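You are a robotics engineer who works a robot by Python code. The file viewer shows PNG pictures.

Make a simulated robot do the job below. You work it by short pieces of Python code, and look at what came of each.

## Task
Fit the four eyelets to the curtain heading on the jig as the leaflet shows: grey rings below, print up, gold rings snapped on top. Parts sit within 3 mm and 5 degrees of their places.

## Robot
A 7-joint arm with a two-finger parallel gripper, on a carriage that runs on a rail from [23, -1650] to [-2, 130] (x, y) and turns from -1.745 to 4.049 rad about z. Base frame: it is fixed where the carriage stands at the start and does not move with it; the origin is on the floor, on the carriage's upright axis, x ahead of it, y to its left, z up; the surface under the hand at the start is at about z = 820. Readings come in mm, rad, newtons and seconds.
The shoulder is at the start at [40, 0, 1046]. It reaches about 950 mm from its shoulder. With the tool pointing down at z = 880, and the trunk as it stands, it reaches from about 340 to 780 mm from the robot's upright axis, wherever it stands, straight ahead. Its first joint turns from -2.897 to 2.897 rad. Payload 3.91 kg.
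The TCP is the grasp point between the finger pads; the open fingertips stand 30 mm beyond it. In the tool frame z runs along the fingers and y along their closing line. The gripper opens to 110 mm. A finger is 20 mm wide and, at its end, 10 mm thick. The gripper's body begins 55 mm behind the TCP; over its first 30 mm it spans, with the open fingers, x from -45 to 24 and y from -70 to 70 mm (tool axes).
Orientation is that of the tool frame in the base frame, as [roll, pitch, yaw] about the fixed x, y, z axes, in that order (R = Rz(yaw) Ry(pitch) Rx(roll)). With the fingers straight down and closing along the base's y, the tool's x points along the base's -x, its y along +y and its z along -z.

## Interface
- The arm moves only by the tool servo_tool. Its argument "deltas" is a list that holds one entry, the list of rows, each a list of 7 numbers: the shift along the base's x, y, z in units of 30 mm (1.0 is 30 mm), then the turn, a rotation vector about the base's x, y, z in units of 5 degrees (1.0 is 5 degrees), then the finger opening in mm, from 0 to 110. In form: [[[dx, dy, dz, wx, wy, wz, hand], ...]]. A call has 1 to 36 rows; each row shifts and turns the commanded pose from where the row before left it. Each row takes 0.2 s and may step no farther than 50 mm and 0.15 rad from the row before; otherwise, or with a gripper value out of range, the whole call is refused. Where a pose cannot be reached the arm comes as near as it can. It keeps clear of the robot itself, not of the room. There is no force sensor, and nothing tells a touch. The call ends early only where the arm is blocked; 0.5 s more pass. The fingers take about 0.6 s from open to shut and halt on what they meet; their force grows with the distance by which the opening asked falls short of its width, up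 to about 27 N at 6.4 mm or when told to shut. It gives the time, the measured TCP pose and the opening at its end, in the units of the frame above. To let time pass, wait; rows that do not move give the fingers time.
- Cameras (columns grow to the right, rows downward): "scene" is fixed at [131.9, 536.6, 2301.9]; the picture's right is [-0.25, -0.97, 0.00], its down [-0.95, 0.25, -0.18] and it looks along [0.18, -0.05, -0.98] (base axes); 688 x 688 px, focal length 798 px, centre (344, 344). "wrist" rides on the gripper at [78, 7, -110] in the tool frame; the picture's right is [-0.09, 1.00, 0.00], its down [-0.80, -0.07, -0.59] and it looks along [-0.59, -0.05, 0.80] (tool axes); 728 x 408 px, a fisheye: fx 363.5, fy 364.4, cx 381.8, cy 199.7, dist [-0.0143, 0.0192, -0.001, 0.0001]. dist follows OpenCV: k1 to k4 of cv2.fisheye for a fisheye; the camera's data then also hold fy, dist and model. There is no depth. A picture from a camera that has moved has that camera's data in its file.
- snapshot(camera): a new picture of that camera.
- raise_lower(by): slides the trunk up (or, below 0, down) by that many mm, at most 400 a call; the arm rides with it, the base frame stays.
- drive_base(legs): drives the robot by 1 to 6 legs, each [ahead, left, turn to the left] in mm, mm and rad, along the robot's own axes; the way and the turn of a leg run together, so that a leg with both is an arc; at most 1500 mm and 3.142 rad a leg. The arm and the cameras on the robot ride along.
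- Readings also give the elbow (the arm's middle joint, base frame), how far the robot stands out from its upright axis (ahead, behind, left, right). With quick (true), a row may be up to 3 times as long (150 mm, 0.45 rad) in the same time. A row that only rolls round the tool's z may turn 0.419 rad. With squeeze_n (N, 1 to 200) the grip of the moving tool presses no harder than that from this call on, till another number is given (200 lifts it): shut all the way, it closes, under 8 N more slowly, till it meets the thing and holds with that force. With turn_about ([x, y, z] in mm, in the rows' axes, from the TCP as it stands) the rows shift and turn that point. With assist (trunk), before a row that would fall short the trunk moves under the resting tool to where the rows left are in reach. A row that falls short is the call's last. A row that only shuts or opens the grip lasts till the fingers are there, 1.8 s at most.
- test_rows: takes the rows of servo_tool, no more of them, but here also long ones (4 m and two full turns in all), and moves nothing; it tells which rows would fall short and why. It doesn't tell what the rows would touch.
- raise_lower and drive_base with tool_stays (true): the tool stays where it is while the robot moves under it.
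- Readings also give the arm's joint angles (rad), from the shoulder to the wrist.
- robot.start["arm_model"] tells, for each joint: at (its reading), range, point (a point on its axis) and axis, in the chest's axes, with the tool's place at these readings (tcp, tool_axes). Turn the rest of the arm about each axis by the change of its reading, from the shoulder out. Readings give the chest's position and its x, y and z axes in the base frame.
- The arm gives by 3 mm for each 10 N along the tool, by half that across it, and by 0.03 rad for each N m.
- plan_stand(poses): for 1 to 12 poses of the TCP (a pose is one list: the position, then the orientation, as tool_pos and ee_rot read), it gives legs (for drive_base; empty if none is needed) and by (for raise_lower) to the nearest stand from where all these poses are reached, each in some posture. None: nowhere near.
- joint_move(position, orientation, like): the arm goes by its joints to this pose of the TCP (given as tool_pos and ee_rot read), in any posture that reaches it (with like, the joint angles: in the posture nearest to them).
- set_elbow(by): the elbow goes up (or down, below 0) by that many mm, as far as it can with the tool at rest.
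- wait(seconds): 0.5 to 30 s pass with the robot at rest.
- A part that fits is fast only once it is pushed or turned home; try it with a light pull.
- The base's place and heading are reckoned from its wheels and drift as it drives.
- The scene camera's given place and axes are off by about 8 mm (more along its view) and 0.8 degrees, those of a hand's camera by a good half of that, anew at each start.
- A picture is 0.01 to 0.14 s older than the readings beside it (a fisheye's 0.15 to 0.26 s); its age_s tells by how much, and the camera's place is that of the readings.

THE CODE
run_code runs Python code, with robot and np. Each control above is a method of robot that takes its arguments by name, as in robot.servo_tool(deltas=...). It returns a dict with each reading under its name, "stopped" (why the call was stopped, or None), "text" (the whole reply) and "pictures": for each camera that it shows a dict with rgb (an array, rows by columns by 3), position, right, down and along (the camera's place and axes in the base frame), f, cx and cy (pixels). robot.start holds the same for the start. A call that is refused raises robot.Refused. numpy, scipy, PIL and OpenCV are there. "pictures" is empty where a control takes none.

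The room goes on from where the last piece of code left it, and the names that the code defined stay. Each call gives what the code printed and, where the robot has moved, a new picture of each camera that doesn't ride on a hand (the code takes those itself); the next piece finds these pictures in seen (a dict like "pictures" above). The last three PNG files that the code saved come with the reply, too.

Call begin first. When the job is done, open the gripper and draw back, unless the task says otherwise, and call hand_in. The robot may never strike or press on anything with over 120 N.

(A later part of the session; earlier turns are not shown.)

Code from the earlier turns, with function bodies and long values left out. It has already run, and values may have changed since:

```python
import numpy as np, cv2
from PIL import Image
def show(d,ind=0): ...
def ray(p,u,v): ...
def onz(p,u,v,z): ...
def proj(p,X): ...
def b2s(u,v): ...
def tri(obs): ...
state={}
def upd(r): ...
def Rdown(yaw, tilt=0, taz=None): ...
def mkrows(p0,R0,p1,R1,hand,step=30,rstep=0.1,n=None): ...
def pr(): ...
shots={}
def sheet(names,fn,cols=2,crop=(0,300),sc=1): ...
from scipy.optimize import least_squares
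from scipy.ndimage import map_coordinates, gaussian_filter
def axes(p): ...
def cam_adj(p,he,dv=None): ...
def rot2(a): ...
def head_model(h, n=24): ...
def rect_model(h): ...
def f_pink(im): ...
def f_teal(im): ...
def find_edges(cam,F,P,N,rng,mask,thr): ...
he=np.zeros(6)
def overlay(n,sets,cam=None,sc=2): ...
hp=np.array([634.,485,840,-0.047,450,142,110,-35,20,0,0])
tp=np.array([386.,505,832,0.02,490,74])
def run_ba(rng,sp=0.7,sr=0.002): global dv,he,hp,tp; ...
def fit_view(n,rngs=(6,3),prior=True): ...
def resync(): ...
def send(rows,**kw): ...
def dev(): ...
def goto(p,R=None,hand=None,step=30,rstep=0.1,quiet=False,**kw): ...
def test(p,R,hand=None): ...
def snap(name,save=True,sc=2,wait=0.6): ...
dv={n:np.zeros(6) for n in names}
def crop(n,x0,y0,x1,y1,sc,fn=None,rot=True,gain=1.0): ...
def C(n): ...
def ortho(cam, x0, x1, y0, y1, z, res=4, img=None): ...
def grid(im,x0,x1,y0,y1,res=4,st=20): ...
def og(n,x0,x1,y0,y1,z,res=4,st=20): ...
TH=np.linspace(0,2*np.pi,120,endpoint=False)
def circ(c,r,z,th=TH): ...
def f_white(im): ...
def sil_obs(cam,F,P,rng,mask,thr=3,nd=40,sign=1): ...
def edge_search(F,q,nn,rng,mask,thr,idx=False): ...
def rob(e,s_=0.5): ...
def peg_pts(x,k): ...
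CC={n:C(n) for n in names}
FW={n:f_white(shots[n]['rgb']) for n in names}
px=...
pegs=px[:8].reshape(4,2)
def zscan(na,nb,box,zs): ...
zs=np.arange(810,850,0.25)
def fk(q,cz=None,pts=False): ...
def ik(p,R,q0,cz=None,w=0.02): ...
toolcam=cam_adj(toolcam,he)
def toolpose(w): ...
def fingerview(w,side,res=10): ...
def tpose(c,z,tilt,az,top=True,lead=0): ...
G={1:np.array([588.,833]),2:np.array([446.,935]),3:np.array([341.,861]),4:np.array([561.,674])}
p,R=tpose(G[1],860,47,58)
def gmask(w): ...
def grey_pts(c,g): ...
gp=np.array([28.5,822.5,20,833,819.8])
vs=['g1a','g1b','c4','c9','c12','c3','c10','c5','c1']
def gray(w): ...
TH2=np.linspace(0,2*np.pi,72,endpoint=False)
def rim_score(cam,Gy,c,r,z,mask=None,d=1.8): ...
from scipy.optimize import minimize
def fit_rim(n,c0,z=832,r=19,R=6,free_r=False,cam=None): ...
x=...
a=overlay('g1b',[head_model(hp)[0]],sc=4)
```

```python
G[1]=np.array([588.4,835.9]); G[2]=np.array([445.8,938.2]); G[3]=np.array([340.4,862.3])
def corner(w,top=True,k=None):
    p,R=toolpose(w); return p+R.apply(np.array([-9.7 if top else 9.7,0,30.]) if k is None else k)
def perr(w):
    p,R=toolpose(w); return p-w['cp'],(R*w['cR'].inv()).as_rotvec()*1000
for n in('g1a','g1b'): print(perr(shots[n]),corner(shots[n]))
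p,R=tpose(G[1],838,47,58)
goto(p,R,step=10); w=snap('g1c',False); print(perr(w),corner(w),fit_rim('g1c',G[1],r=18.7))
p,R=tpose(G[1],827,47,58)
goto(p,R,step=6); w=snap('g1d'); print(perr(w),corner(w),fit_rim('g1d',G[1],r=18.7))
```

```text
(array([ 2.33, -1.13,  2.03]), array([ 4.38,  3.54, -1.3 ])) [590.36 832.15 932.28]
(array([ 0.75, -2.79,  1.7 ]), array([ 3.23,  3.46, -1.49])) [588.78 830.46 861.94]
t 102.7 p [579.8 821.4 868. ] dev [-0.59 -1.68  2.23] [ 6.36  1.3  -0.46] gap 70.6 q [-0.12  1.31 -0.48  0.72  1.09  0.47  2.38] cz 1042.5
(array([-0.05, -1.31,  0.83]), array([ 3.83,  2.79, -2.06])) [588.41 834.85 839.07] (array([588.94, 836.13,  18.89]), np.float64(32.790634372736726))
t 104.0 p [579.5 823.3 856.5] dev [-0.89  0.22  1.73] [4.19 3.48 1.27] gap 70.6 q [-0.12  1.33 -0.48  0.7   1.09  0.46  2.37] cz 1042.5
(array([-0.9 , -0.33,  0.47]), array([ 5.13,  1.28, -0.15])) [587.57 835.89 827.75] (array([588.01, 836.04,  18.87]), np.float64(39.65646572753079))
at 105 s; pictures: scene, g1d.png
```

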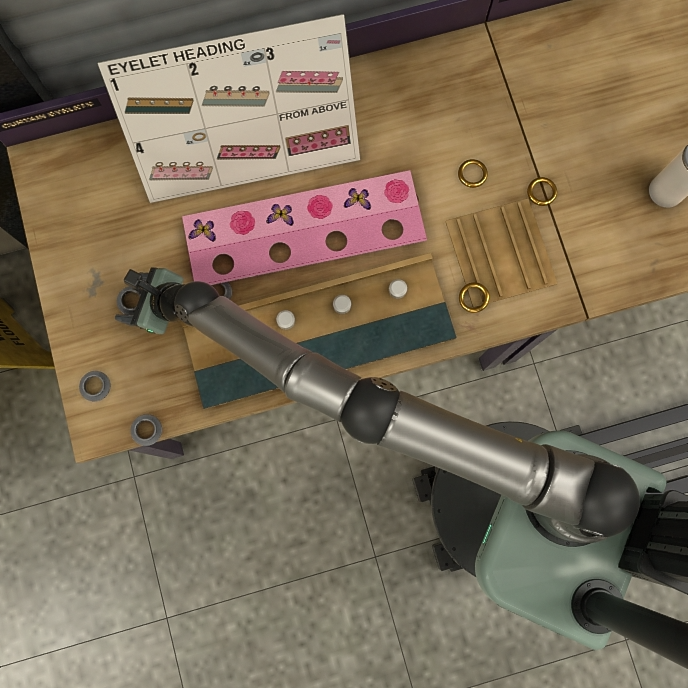

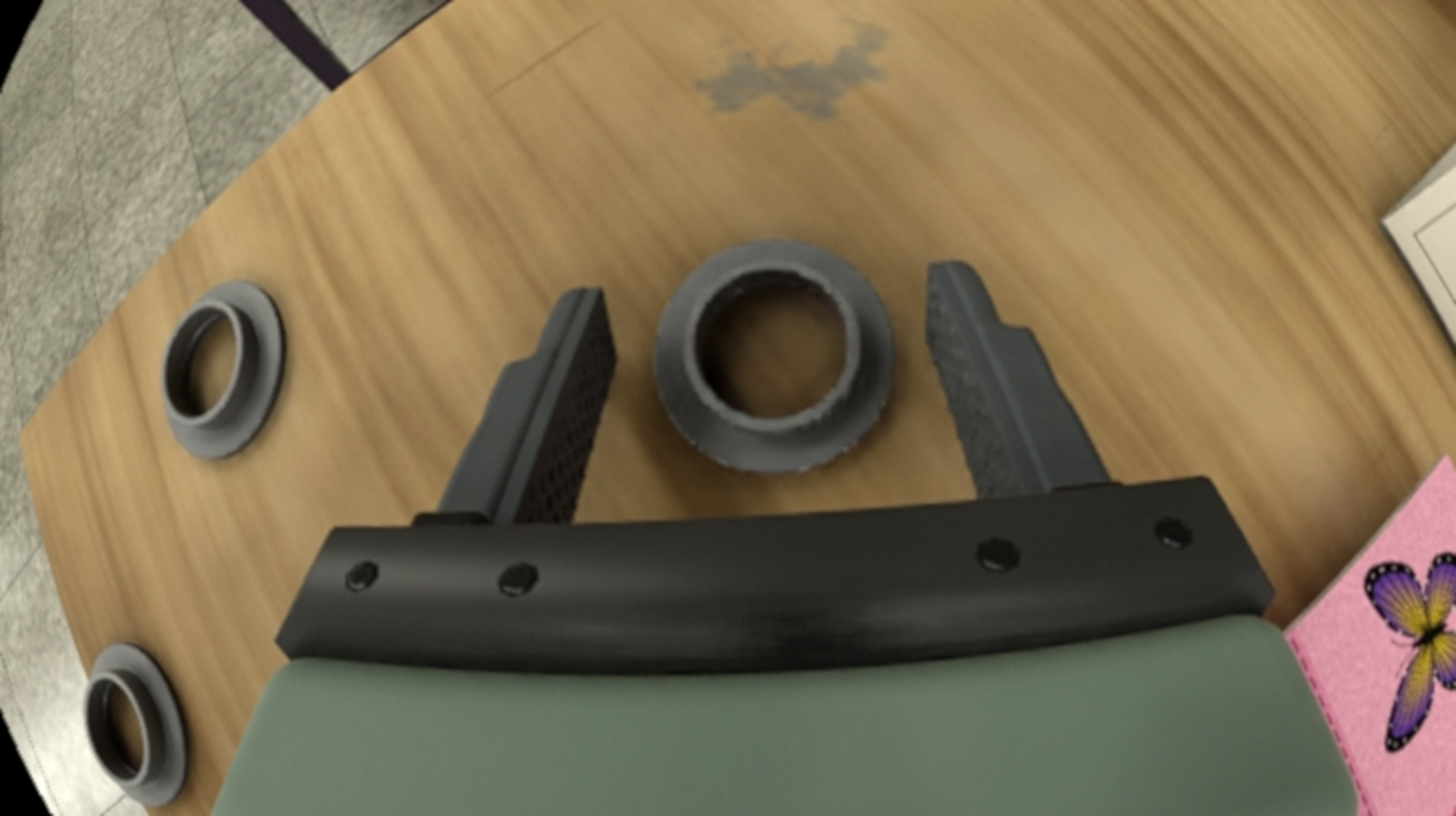

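```python
def move(d,**kw): return goto(state['cp']+np.array(d,float),**kw)
def grip(h,**kw):
    r=send([[0,0,0,0,0,0,h]],**kw); upd(robot.wait(seconds=0.5)); print('gap',state['gap'],'dev',*dev()); return r
move([0.4,0.2,-3.5]); w=snap('g1e',False); print(corner(w),fit_rim('g1e',G[1],r=18.8))
grip(0,squeeze_n=15); w=snap('g1f',False); print(corner(w))
def ring_in_tool(n,c0,z=832):
    x,sc=fit_rim(n,c0,z=z,r=18.8,R=3); p,R=toolpose(shots[n]); return R.inv().apply(np.r_[x[:2],z]-p),x,sc
kt,x,sc=ring_in_tool('g1f',G[1]); print(kt,x,sc)
move([0,0,15],step=8); move([0,0,40],step=15); w=snap('g1g',False); print(state['gap'])
Image.fromarray(np.hstack([crop(n,280,80,500,270,3.5) for n in('g1f','g1g')])).save('a.png')
```

```text
t 105.0 p [580.1 823.6 851.5] dev [-0.69  0.32  0.23] [ 5.88  2.4  -1.73] gap 70.6 q [-0.12  1.34 -0.48  0.7   1.09  0.46  2.37] cz 1042.5
[587.24 836.01 822.93] (array([587.73, 835.91,  18.89]), np.float64(34.801473579756994))
gap 39.0 dev [-0.89  0.02  0.13] [ 5.88  2.4  -1.73]
[587.23 836.11 822.92]
[-3.03 -0.72 23.85] [586.69 836.5   19.6 ] 21.080920497589414
t 109.3 p [580.8 822.4 868.3] dev [ 0.01 -0.88  2.03] [ 6.24  2.98 -1.  ] gap 39.0 q [-0.12  1.31 -0.48  0.71  1.08  0.47  2.38] cz 1042.5
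t 110.3 p [582.6 822.1 907.4] dev [ 1.81 -1.18  1.13] [ 3.46  2.32 -1.2 ] gap 39.0 q [-0.13  1.27 -0.52  0.7   1.05  0.53  2.44] cz 1042.5
39.0
at 111 s; pictures: scene, a.png
```

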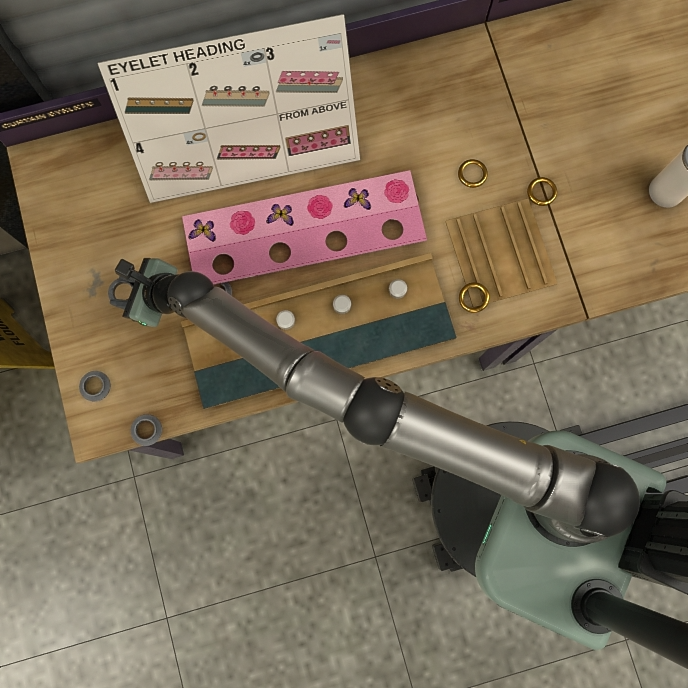

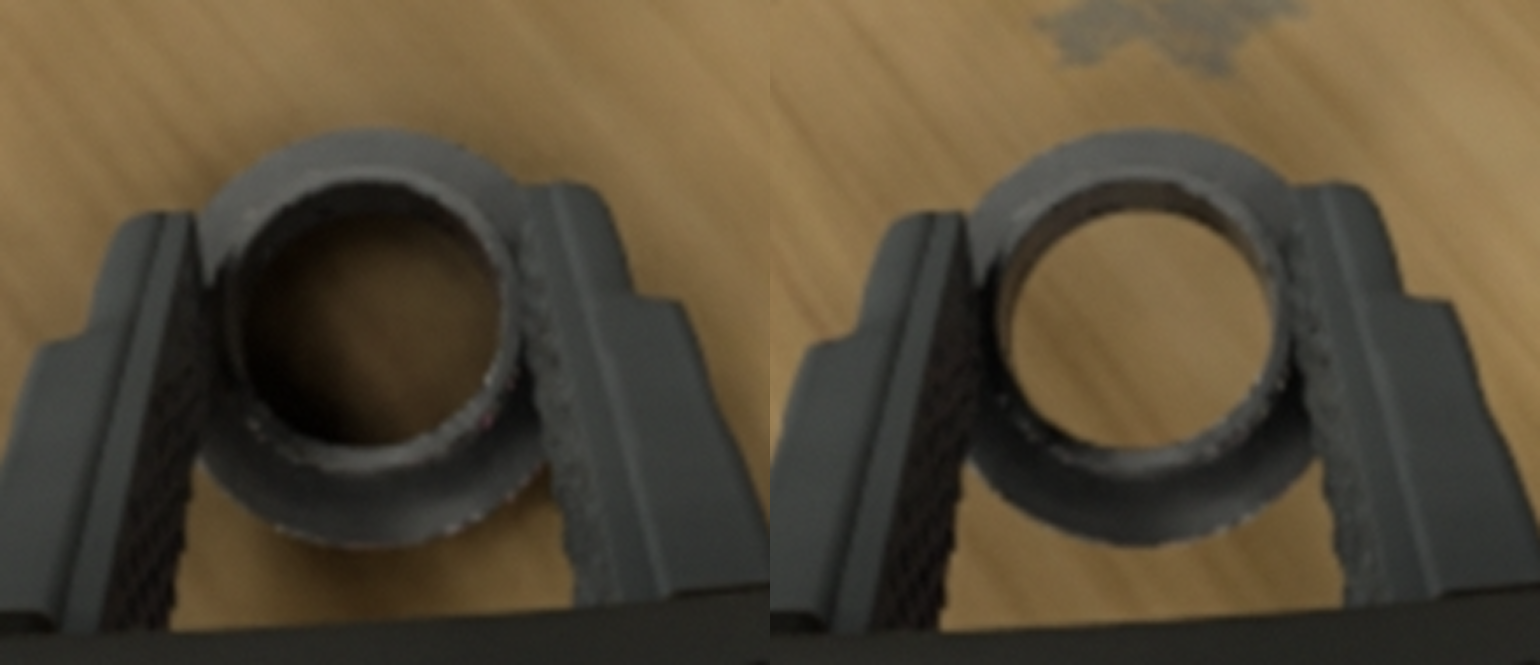

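```python
def peg_fit(n,k,dz=0):
    cam=C(n); F=f_white(shots[n]['rgb']); x=px.copy(); m=gmask(shots[n])
    for rng in(5,2):
        uv,nn=sil_obs(cam,F,peg_pts(x,k),rng,m)
        def res(c):
            y=x.copy(); y[2*k:2*k+2]=c; return rob((proj(cam,peg_pts(y,k))@nn.T).max(0)-(uv*nn).sum(1))
        x[2*k:2*k+2]=least_squares(res,x[2*k:2*k+2]).x
    return x[2*k:2*k+2],len(uv)
def held_fit(n,kt0,up_t,free_r=False,rin=17.6):
    # inner silhouette of the held grey ring, in the tool frame. kt0: rim centre; up_t: ring axis
    Gy=gray(shots[n]); e1=np.array([0,1.,0]); e2=np.cross(up_t,e1)
    def circs(x):
        c=kt0+x[0]*e1+x[1]*e2; r=x[2] if free_r else rin
        return [proj(toolcam,c-h*up_t+r*(np.cos(TH)[:,None]*e1+np.sin(TH)[:,None]*e2)) for h in(0,12)]
    a=np.linspace(0,2*np.pi,48,endpoint=False); nn=np.c_[np.cos(a),np.sin(a)]
    def outline(x):
        cs=circs(x); c0=0.5*(cs[0].mean(0)+cs[1].mean(0)); rr=[]
        for c_ in cs:
            d=c_-c0; an=np.arctan2(d[:,1],d[:,0]); rr.append(np.interp(a,an,np.hypot(*d.T),period=2*np.pi))
        return c0+np.minimum(*rr)[:,None]*nn
    x=np.array([0,0,rin])
    for rng in(5,2):
        i,uv,n_=edge_search(Gy,outline(x),nn,rng,None,3,idx=True)
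        s_=least_squares(lambda x:rob(((outline(x)[i]-uv)*n_).sum(1)),x); x=s_.x
    return kt0+x[0]*e1+x[1]*e2,x[2],len(i),np.sqrt(np.mean(s_.fun**2))
up_t=toolpose(shots['g1f'])[1].inv().apply([0,0,1.])
print(held_fit('g1g',kt,up_t,True)); kt=held_fit('g1g',kt,up_t,True)[0]
def ringpose(c,zbot,R,kt): return np.r_[c,zbot+12]-R.apply(kt)
R=state['cR']
p=ringpose(pegs[0],890,R,kt); print(test(p,R)); goto(p,R)
p=ringpose(pegs[0],858,R,kt); goto(p,R,step=12); w=snap('p1a')
def ring_now(w,kt): p,R=toolpose(w); return p+R.apply(kt)-[0,0,12]
print(ring_now(w,kt),pegs[0],perr(w),peg_fit('p1a',1))
```

```text
(array([-2.91,  0.02, 23.97]), np.float64(17.496556154722313), 48, np.float64(0.5891646677280755))
every row is in reach
t 112.7 p [463.1 655.4 920.6] dev [ 1.22 -2.63  0.12] [ 3.83  2.9  -2.47] gap 39.0 q [-0.09  0.68 -0.22  1.81  2.15  0.3   0.93] cz 1046.3
t 113.6 p [462.5 659.3 890.6] dev [0.62 1.27 2.12] [4.55 4.05 1.  ] gap 39.0 q [-0.13  0.75 -0.28  1.8   2.26  0.36  0.86] cz 1046.3
[469.39 671.28 858.75] [470.14 671.2 ] (array([-0.69,  0.01,  0.72]), array([ 4.32,  3.73, -1.23])) (array([471.7, 561.1]), 0)
at 114 s; pictures: scene, p1a.png
```

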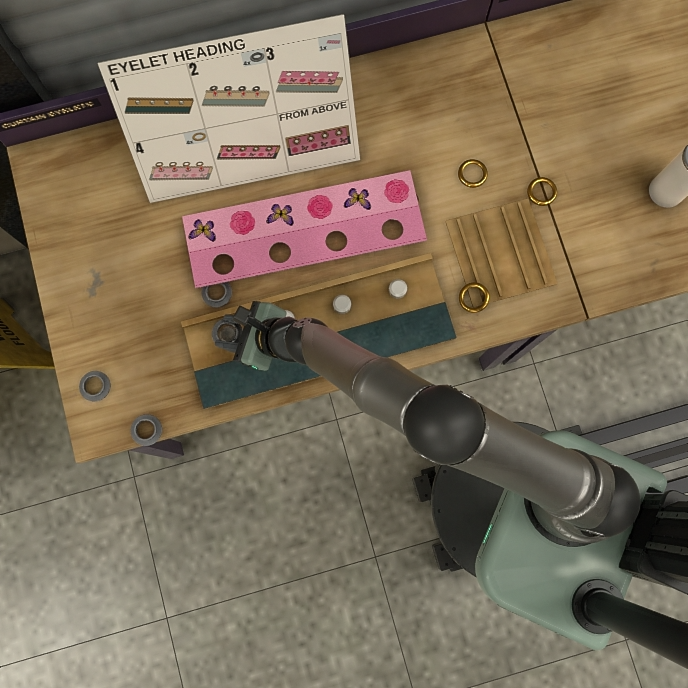

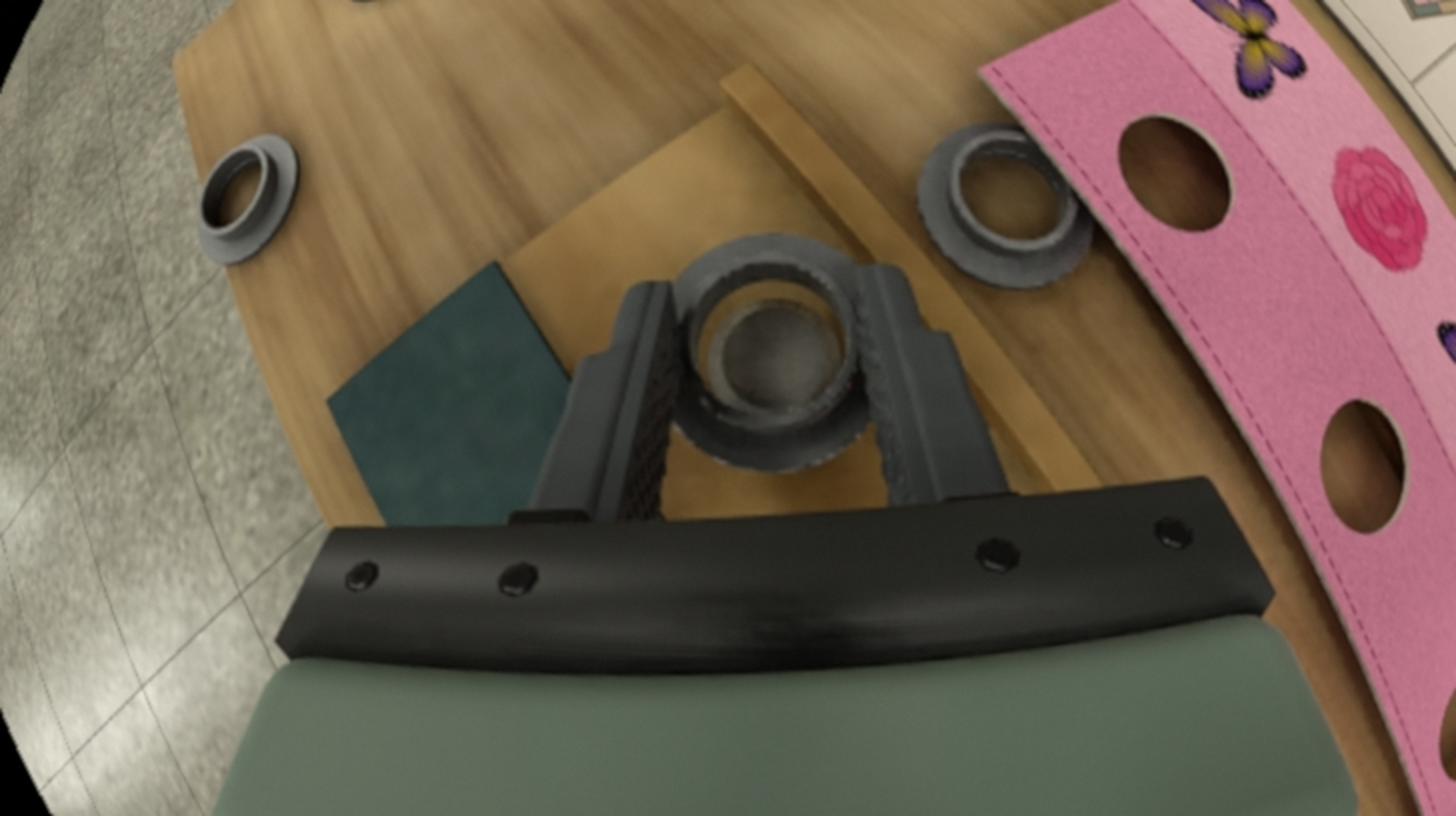

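```python
use_head=True
def fit_view(n,rngs=(4,2.5),sr=0.002,sp=0.8):
    w=shots[n]; d=np.zeros(6); PH,NH=head_model(hp); PT,NT=rect_model(tp); fp=f_pink(w['rgb']); ft=f_teal(w['rgb']); m=gmask(w); m=cv2.dilate(m.astype(np.uint8),np.ones((5,5),np.uint8))>0
    for rng in rngs:
        cam=cam_adj(w,he,d)
        i,uv,nn=find_edges(cam,fp,PH,NH,rng,m,4); j,uv2,nn2=find_edges(cam,ft,PT,NT,rng,m,4)
        if not use_head: i,uv,nn=i[:0],uv[:0],nn[:0]
        vis=((cam['position']-PT[j])*NT[j]).sum(1)<5
        P=np.r_[PH[i],PT[j[vis]]]; uv=np.r_[uv,uv2[vis]]; nn=np.r_[nn,nn2[vis]]
        def res(x): return np.r_[rob(((proj(cam_adj(w,he,x),P)-uv)*nn).sum(1)),x[:3]/sr,x[3:]/sp]
        d=least_squares(res,d,x_scale=[.01]*3+[1]*3).x
    return d
def tpt(n,k,fit=True):
    # world place of the tool point k, by the camera's refined pose
    if fit: dv[n]=fit_view(n)
    c=C(n); kc=axes(toolcam).T@(np.array(k)-toolcam['position']); return c['position']+axes(c)@kc
e=tpt('p1a',kt)-[0,0,12]; print(e,pegs[0])
move([*(pegs[0]-e[:2]),849-e[2]],step=5); w=snap('p1b',False); e=tpt('p1b',kt)-[0,0,12]; print(e)
move([*(0.5*(pegs[0]-e[:2])),841-e[2]],step=3); w=snap('p1c',False); e=tpt('p1c',kt)-[0,0,12]; print(e)
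Image.fromarray(np.hstack([crop(n,280,80,500,270,3.5) for n in('p1b','p1c')])).save('a.png')
```

```text
[470.14 670.72 859.1 ] [470.14 671.2 ]
t 115.1 p [463.1 658.6 879.6] dev [1.23 0.09 1.21] [5.52 1.84 0.54] gap 39.0 q [-0.14  0.78 -0.29  1.8   2.29  0.38  0.84] cz 1046.3
[469.89 670.75 848.52]
t 116.6 p [462.2 659.  871.9] dev [0.2  0.26 1.03] [ 4.31  1.79 -3.2 ] gap 39.0 q [-0.15  0.79 -0.3   1.8   2.31  0.39  0.83] cz 1046.3
[469.99 671.29 841.53]
at 117 s; pictures: scene, a.png
```

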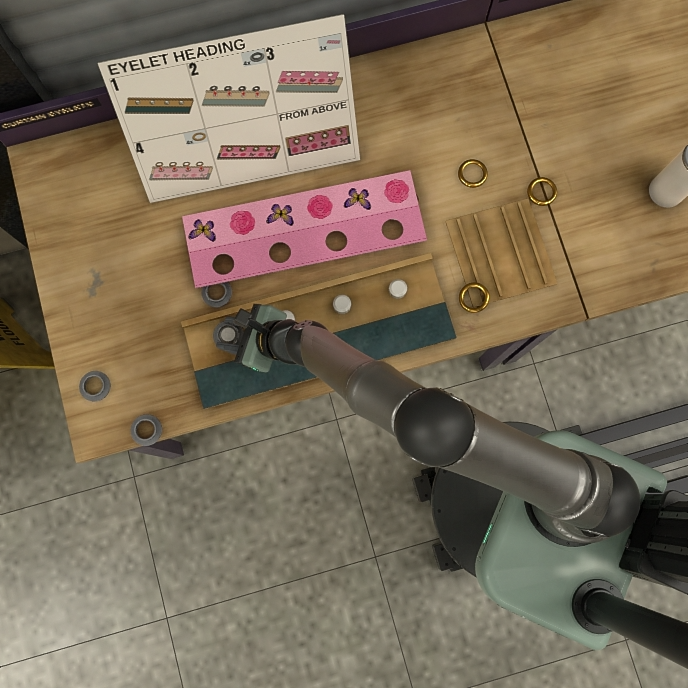

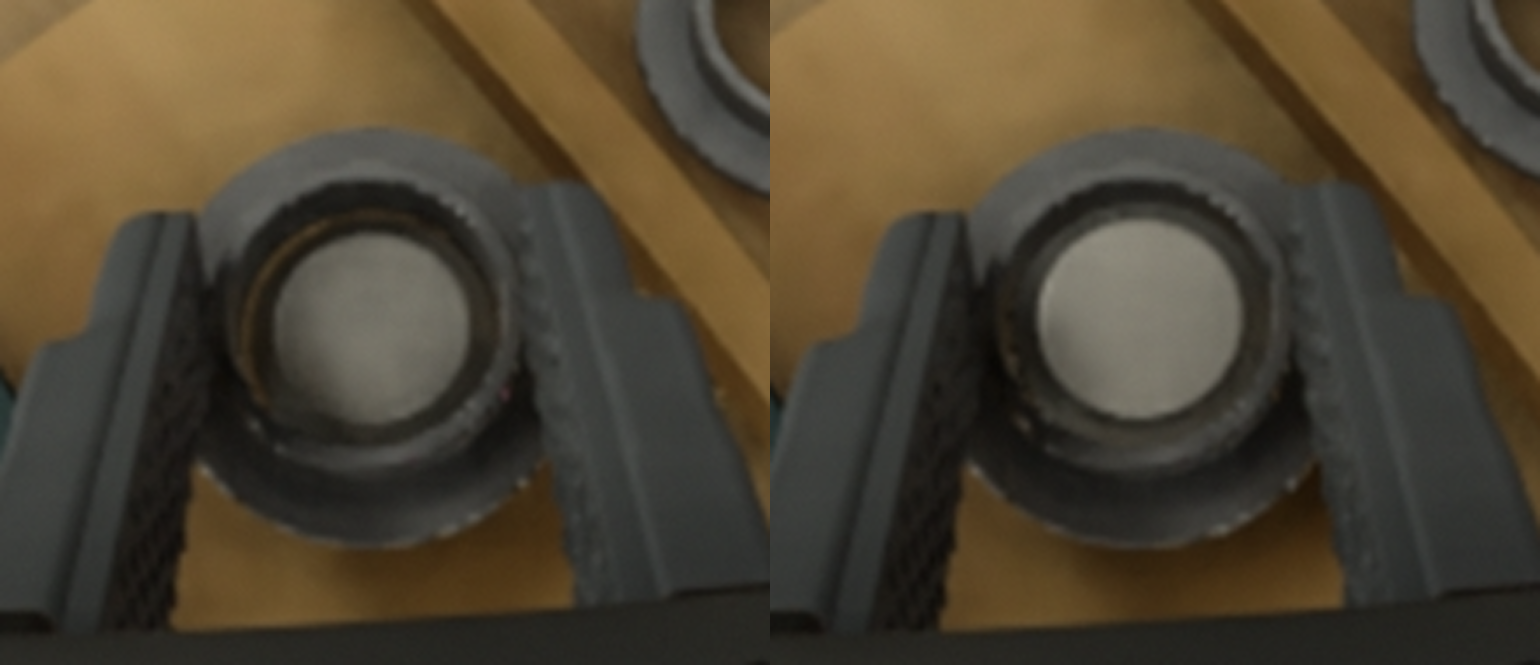

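```python
move([0,0,832.2-e[2]],step=3); w=snap('p1d',False); e=tpt('p1d',kt)-[0,0,12]; print(e)
grip(50); snap('p1e',False)
move([0,0,25],step=8); move([0,0,40],hand=70); snap('p1f',False)
print(fit_rim('p1f',pegs[0],z=844,r=18.7))
Image.fromarray(np.hstack([crop(n,280,80,500,270,2.3) for n in('p1d','p1e','p1f')])).save('a.png')
p,R=tpose(G[2],900,47,68); print(test(p,R)); goto(p,R,hand=70)
p,R=tpose(G[2],840,47,68); print(test(p,R)); goto(p,R,step=15); w=snap('g2a'); print(corner(w),fit_rim('g2a',G[2],r=18.7))
```

```text
t 118.2 p [462.4 657.8 865.1] dev [ 0.4  -0.94  3.56] [ 7.09  2.44 -1.99] gap 39.0 q [-0.16  0.81 -0.32  1.8   2.34  0.41  0.81] cz 1046.4
[469.56 671.09 833.13]
gap 50.3 dev [-0.3  -0.34  2.56] [ 2.86 -0.51 -0.12]
t 121.6 p [462.  659.2 887.8] dev [0.   0.46 1.26] [-1.01  2.72 -2.4 ] gap 50.2 q [-0.14  0.76 -0.28  1.8   2.26  0.36  0.86] cz 1046.3
t 122.5 p [462.  660.5 927.1] dev [0.   1.76 0.56] [-1.86  3.25  0.6 ] gap 70.3 q [-0.07  0.67 -0.18  1.8   2.1   0.27  0.97] cz 1046.3
(array([473.13, 669.38,  18.72]), np.float64(5.54979538724137))
every row is in reach
t 125.3 p [442.1 922.2 928.2] dev [ 1.96 -1.98  0.43] [ 3.79  4.78 -2.53] gap 70.3 q [-0.34  1.26 -0.57  0.67  1.01  0.56  2.54] cz 1046.1
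every row is in reach
t 126.6 p [439.2 923.1 868.4] dev [-0.94 -1.08  0.63] [ 4.45  3.76 -3.26] gap 70.3 q [-0.32  1.33 -0.5   0.67  1.04  0.47  2.46] cz 1046.0
[445.13 936.82 840.76] (array([445.38, 938.41,  19.26]), np.float64(35.38839850607223))
at 127 s; pictures: scene, a.png, g2a.png
```

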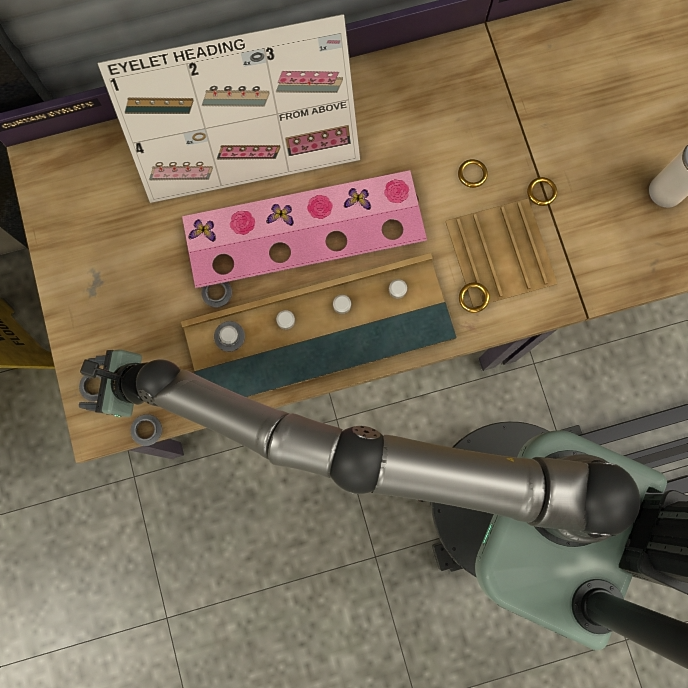

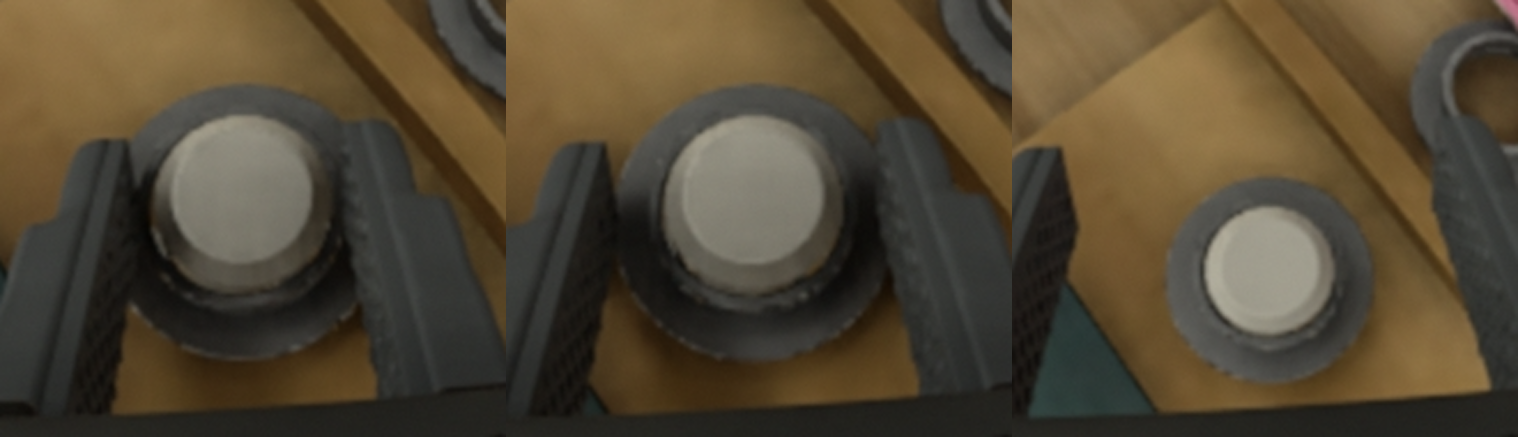

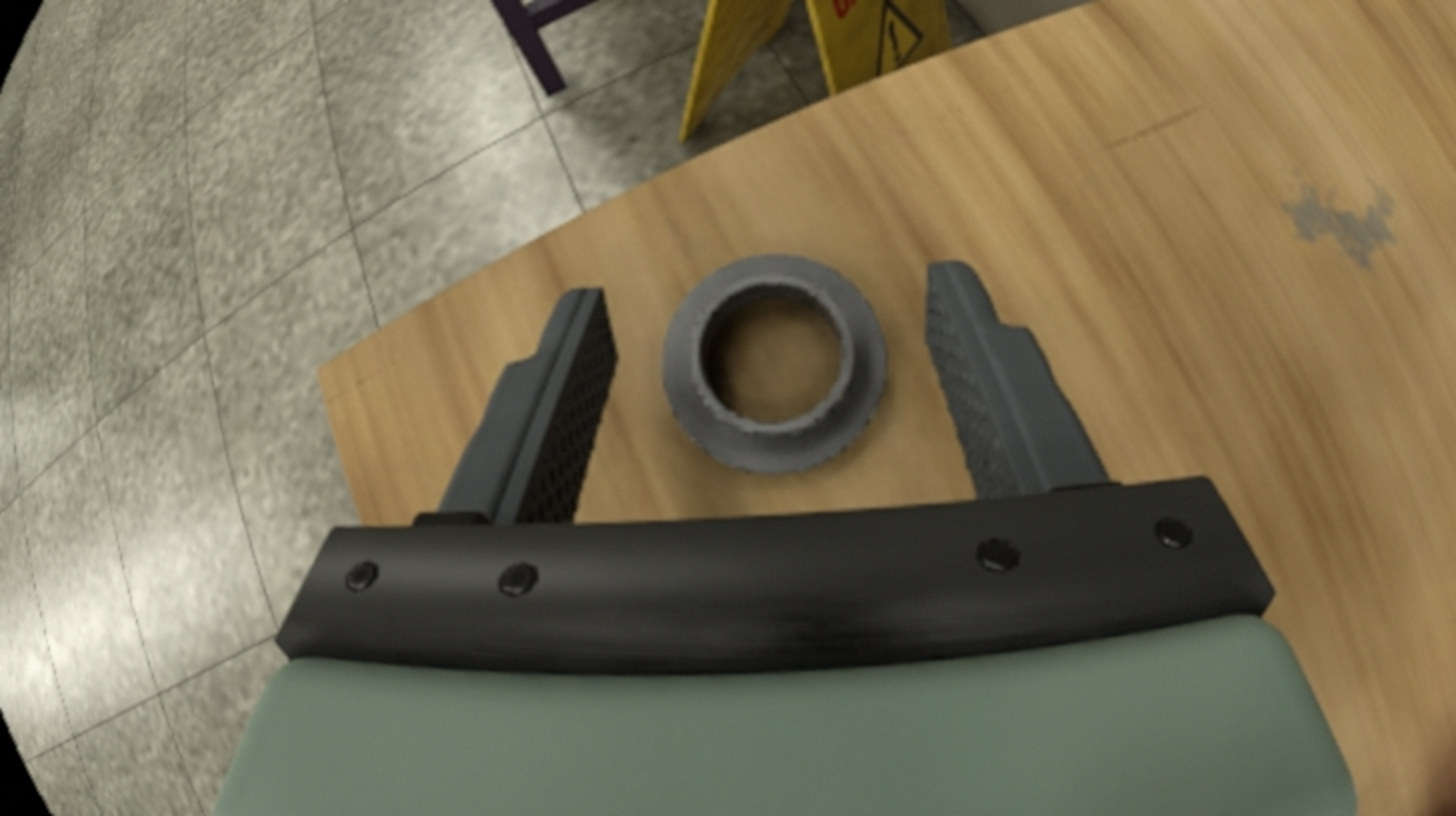

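```python
def pick_grey(tag,c0,top=True,zc=823.6):
    w=shots[tag+'a']; c=fit_rim(tag+'a',c0,r=18.7)[0][:2]; k=corner(w,top)
    move([*(c-k[:2]),828-k[2]],step=6); w=snap(tag+'b',False); c=fit_rim(tag+'b',c0,r=18.7)[0][:2]; k=corner(w,top); print(k,c)
    move([*(0.7*(c-k[:2])),zc-k[2]],step=3); w=snap(tag+'c',False); print(corner(w,top))
    grip(0,squeeze_n=15); w=snap(tag+'d',False)
    kt,x,sc=ring_in_tool(tag+'d',c); up=toolpose(w)[1].inv().apply([0,0,1.])
    return kt,up
kt,up_t=pick_grey('g2',G[2]); print(kt)
assert 36<state['gap']<42
move([0,0,15],step=8); move([0,0,50],step=15); w=snap('g2e',False)
f=held_fit('g2e',kt,up_t,True); print(f); kt=f[0]
R=Rdown(58-180,47,58)
p=ringpose(pegs[1],890,R,kt); print(test(p,R)); goto(p,R)
p=ringpose(pegs[1],858,R,kt); goto(p,R,step=12); w=snap('p2a'); e=tpt('p2a',kt)-[0,0,12]; print(e,pegs[1])
Image.fromarray(np.hstack([crop(n,280,80,500,270,2.3) for n in('g2d','g2e','p2a')])).save('a.png')
```

```text
t 128.1 p [441.3 926.5 856.2] dev [0.91 0.73 1.19] [ 3.79  4.77 -3.53] gap 70.3 q [-0.31  1.38 -0.51  0.62  1.04  0.47  2.49] cz 1046.0
[446.48 938.7  826.85] [445.96 937.02]
t 129.5 p [441.2 925.5 852.4] dev [1.17 0.9  0.64] [ 3.79  4.77 -3.53] gap 70.3 q [-0.31  1.37 -0.5   0.64  1.04  0.46  2.47] cz 1046.0
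[446.09 937.97 823.94]
gap 39.2 dev [1.17 0.9  0.84] [ 3.79  4.77 -3.53]
[-4.19 -0.3  24.24]
t 133.9 p [441.  923.7 867.6] dev [ 0.97 -0.9   0.84] [ 4.05  5.41 -2.8 ] gap 39.2 q [-0.32  1.35 -0.51  0.65  1.03  0.48  2.48] cz 1046.0
t 135.0 p [440.4 924.  917.7] dev [ 0.37 -0.6   0.94] [ 4.05  5.41 -2.8 ] gap 39.2 q [-0.33  1.28 -0.55  0.66  1.    0.55  2.54] cz 1046.0
(array([-4.03, -0.07, 24.42]), np.float64(17.608150807102838), 48, np.float64(0.4323427384940902))
every row is in reach
t 138.6 p [463.2 546.6 920.1] dev [-0.55 -1.64 -1.5 ] [ 6.61 -2.07 -2.39] gap 39.2 q [ 0.01  0.56 -0.29  2.06  2.18  0.48  0.76] cz 1045.8
t 139.6 p [464.6 548.9 888.1] dev [ 0.85  0.66 -1.5 ] [ 6.61 -2.07 -2.39] gap 39.2 q [-0.01  0.64 -0.32  2.06  2.28  0.54  0.67] cz 1045.8
[471.43 560.37 856.67] [471.7 561.1]
at 140 s; pictures: scene, p2a.png, a.png
```

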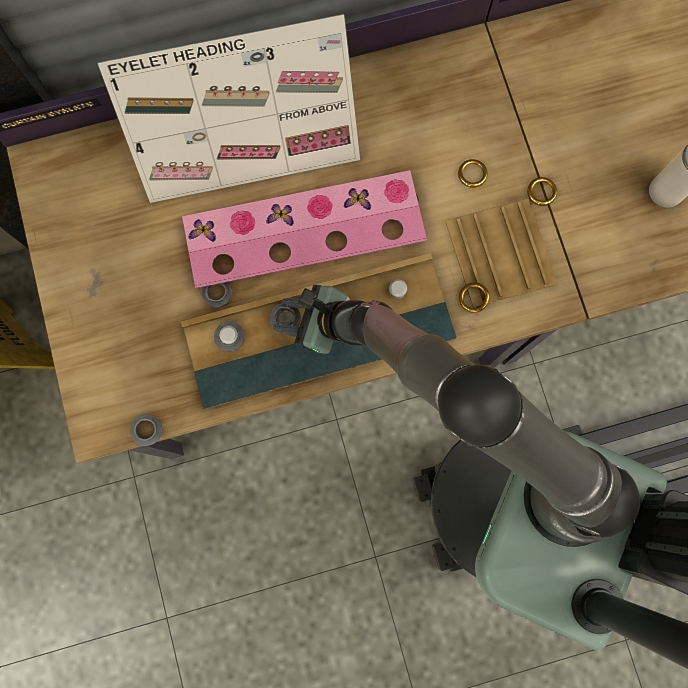

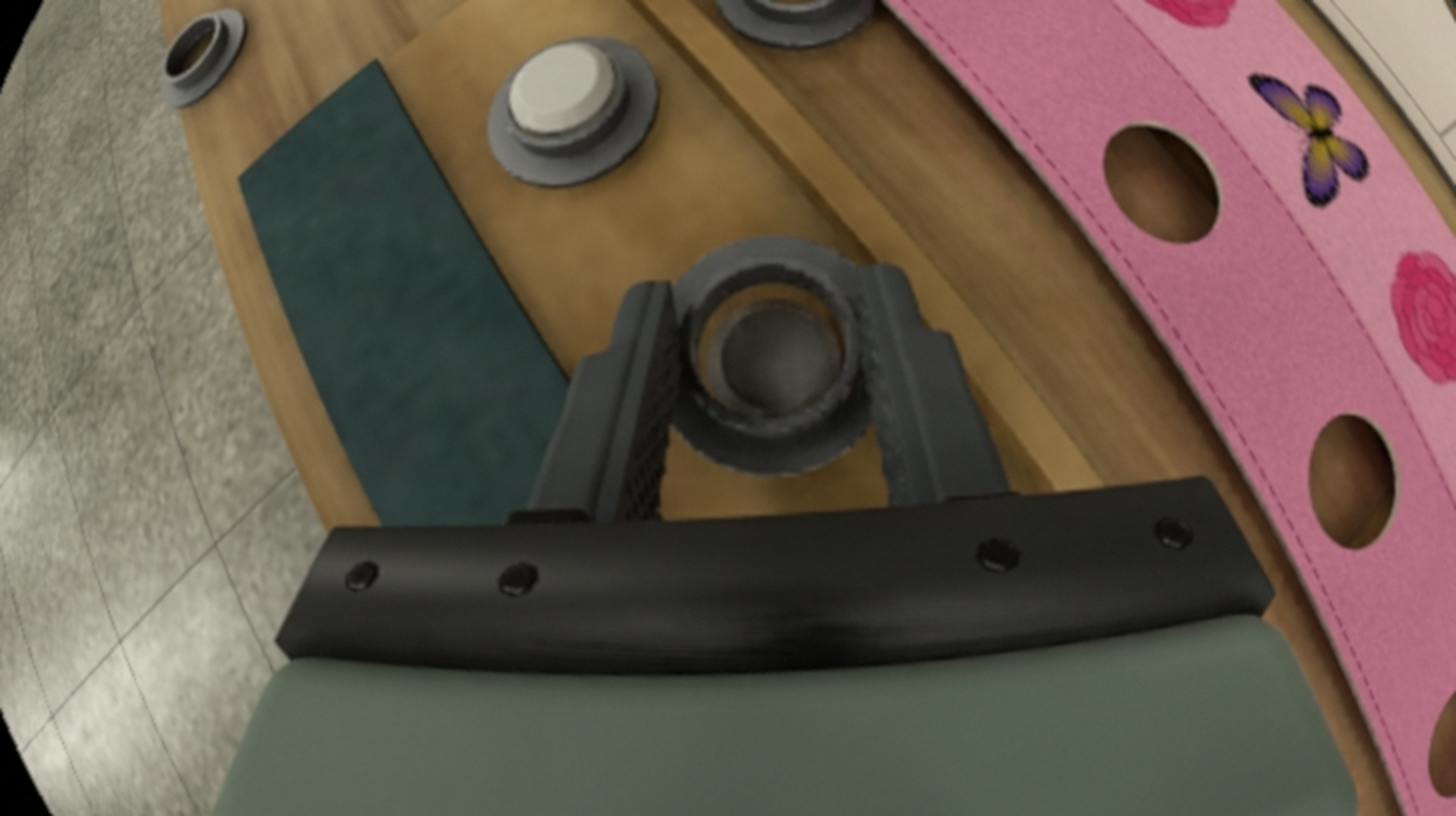

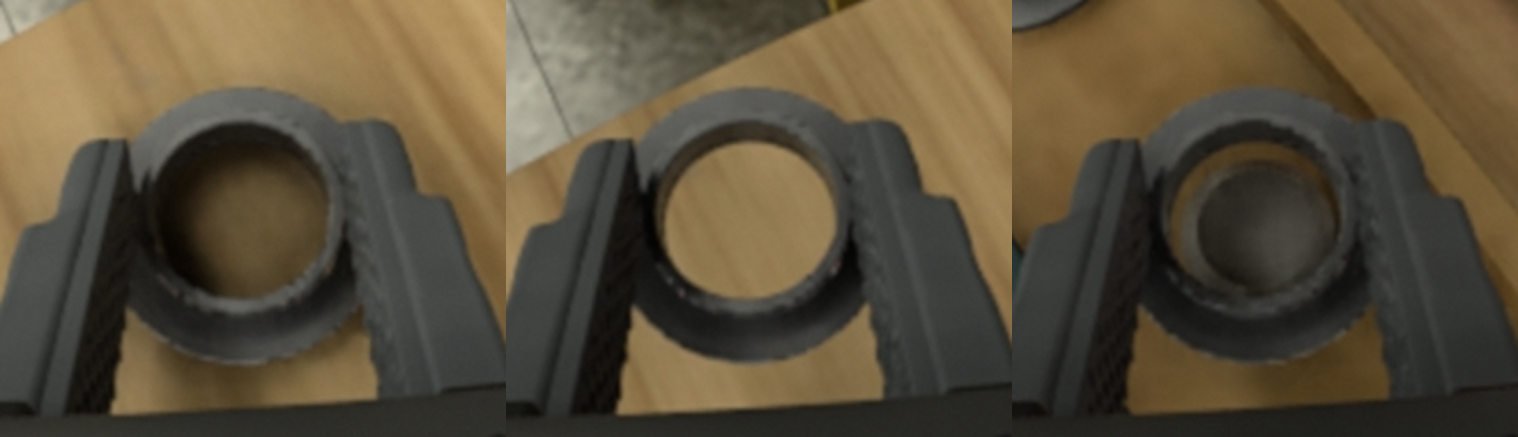

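```python
def place_grey(tag,k,kt):
    e=tpt(tag+'a',kt)-[0,0,12]
    move([*(pegs[k]-e[:2]),849-e[2]],step=5); snap(tag+'b',False); e=tpt(tag+'b',kt)-[0,0,12]; print(e)
    move([*(0.6*(pegs[k]-e[:2])),841-e[2]],step=3); snap(tag+'c',False); e=tpt(tag+'c',kt)-[0,0,12]; print(e)
    assert e[2]<843.5
    move([0,0,832.4-e[2]],step=3); snap(tag+'d',False); e=tpt(tag+'d',kt)-[0,0,12]; print(e)
    assert e[2]<835
    grip(50); snap(tag+'e',False)
    move([0,0,25],step=8); move([0,0,40],hand=70); snap(tag+'f',False)
    Image.fromarray(np.hstack([crop(tag+n,280,80,500,270,2.3) for n in'def'])).save('a.png')
place_grey('p2',1,kt)
p,R=tpose(G[3],900,25,80); print(test(p,R)); goto(p,R,hand=70)
p,R=tpose(G[3],842,25,80); print(test(p,R)); goto(p,R,step=15); w=snap('g3a'); print(corner(w),fit_rim('g3a',G[3],r=18.7))
```

```text
t 140.8 p [463.4 548.4 880.3] dev [-0.63 -0.57 -1.63] [ 4.19 -2.16 -3.86] gap 39.2 q [-0.02  0.66 -0.32  2.06  2.3   0.56  0.66] cz 1045.8
[470.77 560.55 849.03]
t 142.4 p [464.2 548.2 873.1] dev [-0.38 -1.1  -0.8 ] [ 4.19 -2.16 -3.86] gap 39.2 q [-0.02  0.68 -0.33  2.05  2.32  0.57  0.64] cz 1045.8
[471.76 560.45 841.68]
t 144.1 p [463.9 549.9 866.2] dev [-0.68  0.6   1.59] [ 5.88 -3.22 -3.86] gap 39.2 q [-0.02  0.7  -0.33  2.05  2.34  0.58  0.63] cz 1045.8
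[471.28 561.3  833.74]
gap 50.2 dev [-0.68  0.5   1.49] [ 4.19 -2.16 -3.86]
t 147.7 p [465.7 550.9 889.1] dev [ 1.12  1.6  -0.51] [ 4.19 -2.16 -3.86] gap 50.2 q [-0.01  0.65 -0.31  2.05  2.27  0.54  0.68] cz 1045.8
t 148.6 p [464.2 548.3 930.8] dev [-0.38 -1.    1.19] [ 4.19 -2.16 -3.86] gap 70.3 q [ 0.02  0.55 -0.28  2.05  2.14  0.46  0.79] cz 1045.8
every row is in reach
t 152.0 p [339.3 862.3 935. ] dev [-0.47  3.56  3.58] [-1.06  1.66 -2.59] gap 70.3 q [-0.47  1.06 -0.55  0.95  0.77  0.88  2.5 ] cz 1045.9
every row is in reach
t 153.3 p [340.5 860.4 874.8] dev [0.73 1.66 1.38] [ 2.88  0.95 -3.59] gap 70.3 q [-0.46  1.12 -0.5   0.99  0.8   0.78  2.45] cz 1045.8
[340.76 863.14 842.87] (array([340.66, 862.45,  18.52]), np.float64(36.88960260116309))
at 154 s; pictures: scene, a.png, g3a.png
```

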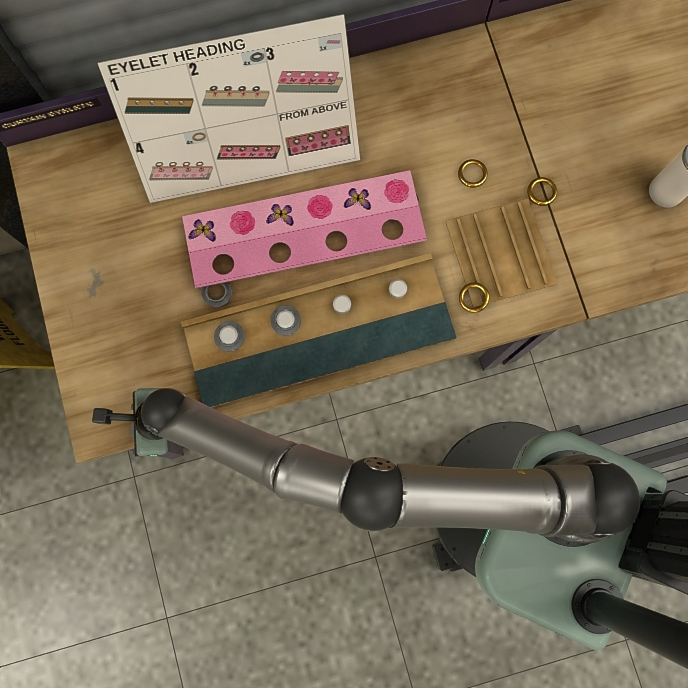

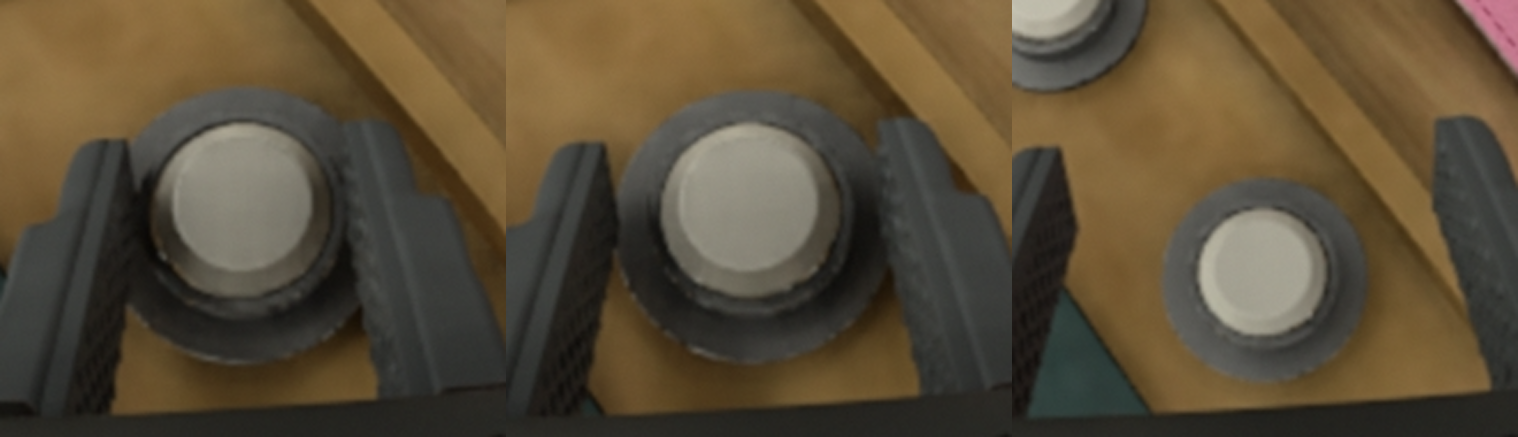

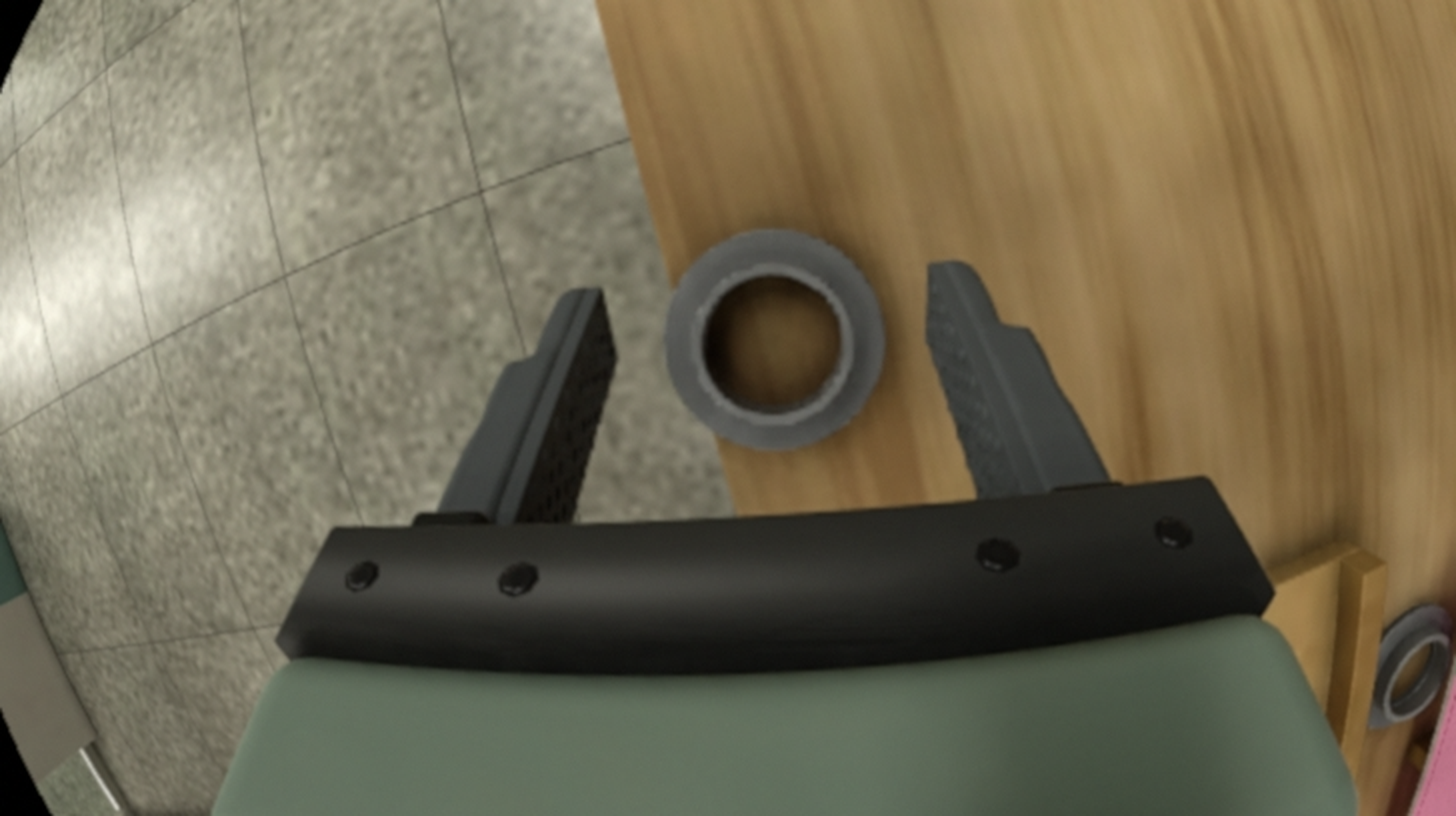

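```python
def corner(w,top=True,k=None):
    p,R=toolpose(w); return p+R.apply(np.array([-9.7 if top else 9.7,0,30.]) if k is None else k)
def pick_grey(tag,c0,top=True,zc=823.6,off=np.zeros(2)):
    w=shots[tag+'a']; c=fit_rim(tag+'a',c0,r=18.7)[0][:2]+off; k=corner(w,top)
    move([*(c-k[:2]),828-k[2]],step=6); w=snap(tag+'b',False); c=fit_rim(tag+'b',c0,r=18.7)[0][:2]+off; k=corner(w,top); print(k,c)
    move([*(0.7*(c-k[:2])),zc-k[2]],step=3); w=snap(tag+'c',False); print(corner(w,top))
    grip(0,squeeze_n=15); w=snap(tag+'d',False)
    kt,x,sc=ring_in_tool(tag+'d',c-off); up=toolpose(w)[1].inv().apply([0,0,1.])
    return kt,up
kt,up_t=pick_grey('g3',G[3],off=np.array([-0.3,-2.])); print(kt)
assert 36<state['gap']<42
move([0,0,15],step=8); move([40,0,50],step=15); w=snap('g3e',False)
f=held_fit('g3e',kt,up_t,True); print(f); kt=f[0]
R=Rdown(58-180,25,58)
p=ringpose(pegs[2],890,R,kt); print(test(p,R)); goto(p,R)
p=ringpose(pegs[2],858,R,kt); goto(p,R,step=12); w=snap('p3a'); e=tpt('p3a',kt)-[0,0,12]; print(e,pegs[2])
Image.fromarray(np.hstack([crop(n,280,80,500,270,2.3) for n in('g3d','g3e','p3a')])).save('a.png')
```

```text
t 154.8 p [340.  856.7 859.3] dev [0.62 0.66 0.75] [ 2.88  0.95 -3.59] gap 70.3 q [-0.45  1.13 -0.48  1.01  0.81  0.74  2.43] cz 1045.8
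[339.71 860.41 827.76] [340.25 860.78]
t 156.1 p [339.4 857.8 855. ] dev [-0.36  1.5   0.61] [ 2.88  0.95 -3.59] gap 70.3 q [-0.45  1.13 -0.48  1.01  0.81  0.74  2.43] cz 1045.8
[340.84 859.46 822.97]
gap 47.4 dev [-0.26  1.5   0.91] [ 2.88  0.95 -3.59]
[-4.63 -4.82 22.74]
Traceback (most recent call last):
  File "code29", line 12, in <module>
    assert 36<state['gap']<42
           ^^^^^^^^^^^^^^^^^^
AssertionError
at 159 s; pictures: scene
```

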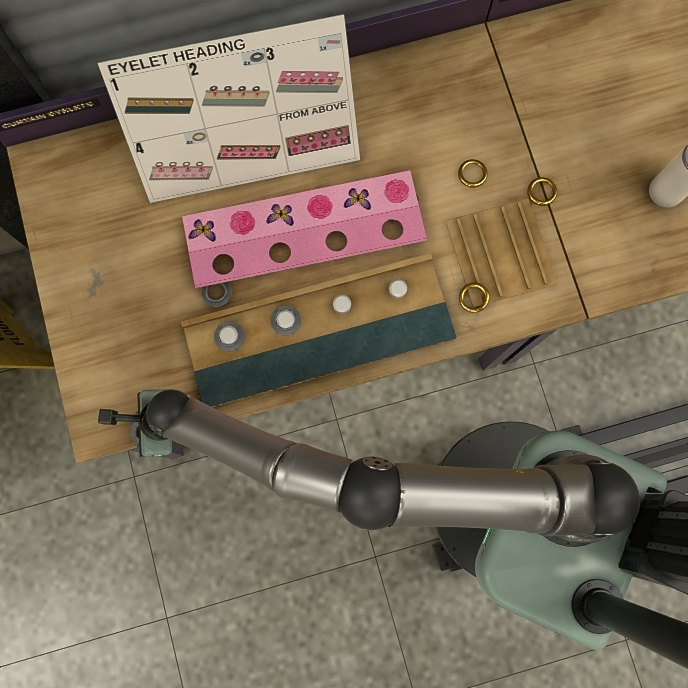

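```python
Image.fromarray(np.hstack([crop(n,280,80,500,270,3.5,gain=1.3) for n in('g3c','g3d')])).save('a.png')
print(fit_rim('g3d',G[3],r=18.7),fit_rim('g3c',G[3],r=18.7,free_r=True),fit_rim('g2c',G[2],r=18.7,free_r=True),fit_rim('g1e',G[1],r=18.7,free_r=True))
```

```text
(array([336.46, 861.77,  19.06]), np.float64(29.21635470518388)) (array([341.3 , 861.95,  18.57]), np.float64(35.78610248602884)) (array([445.86, 937.65,  18.65]), np.float64(34.199651551492586)) (array([587.69, 835.94,  18.54]), np.float64(36.87907892885883))
at 159 s; pictures: a.png
```

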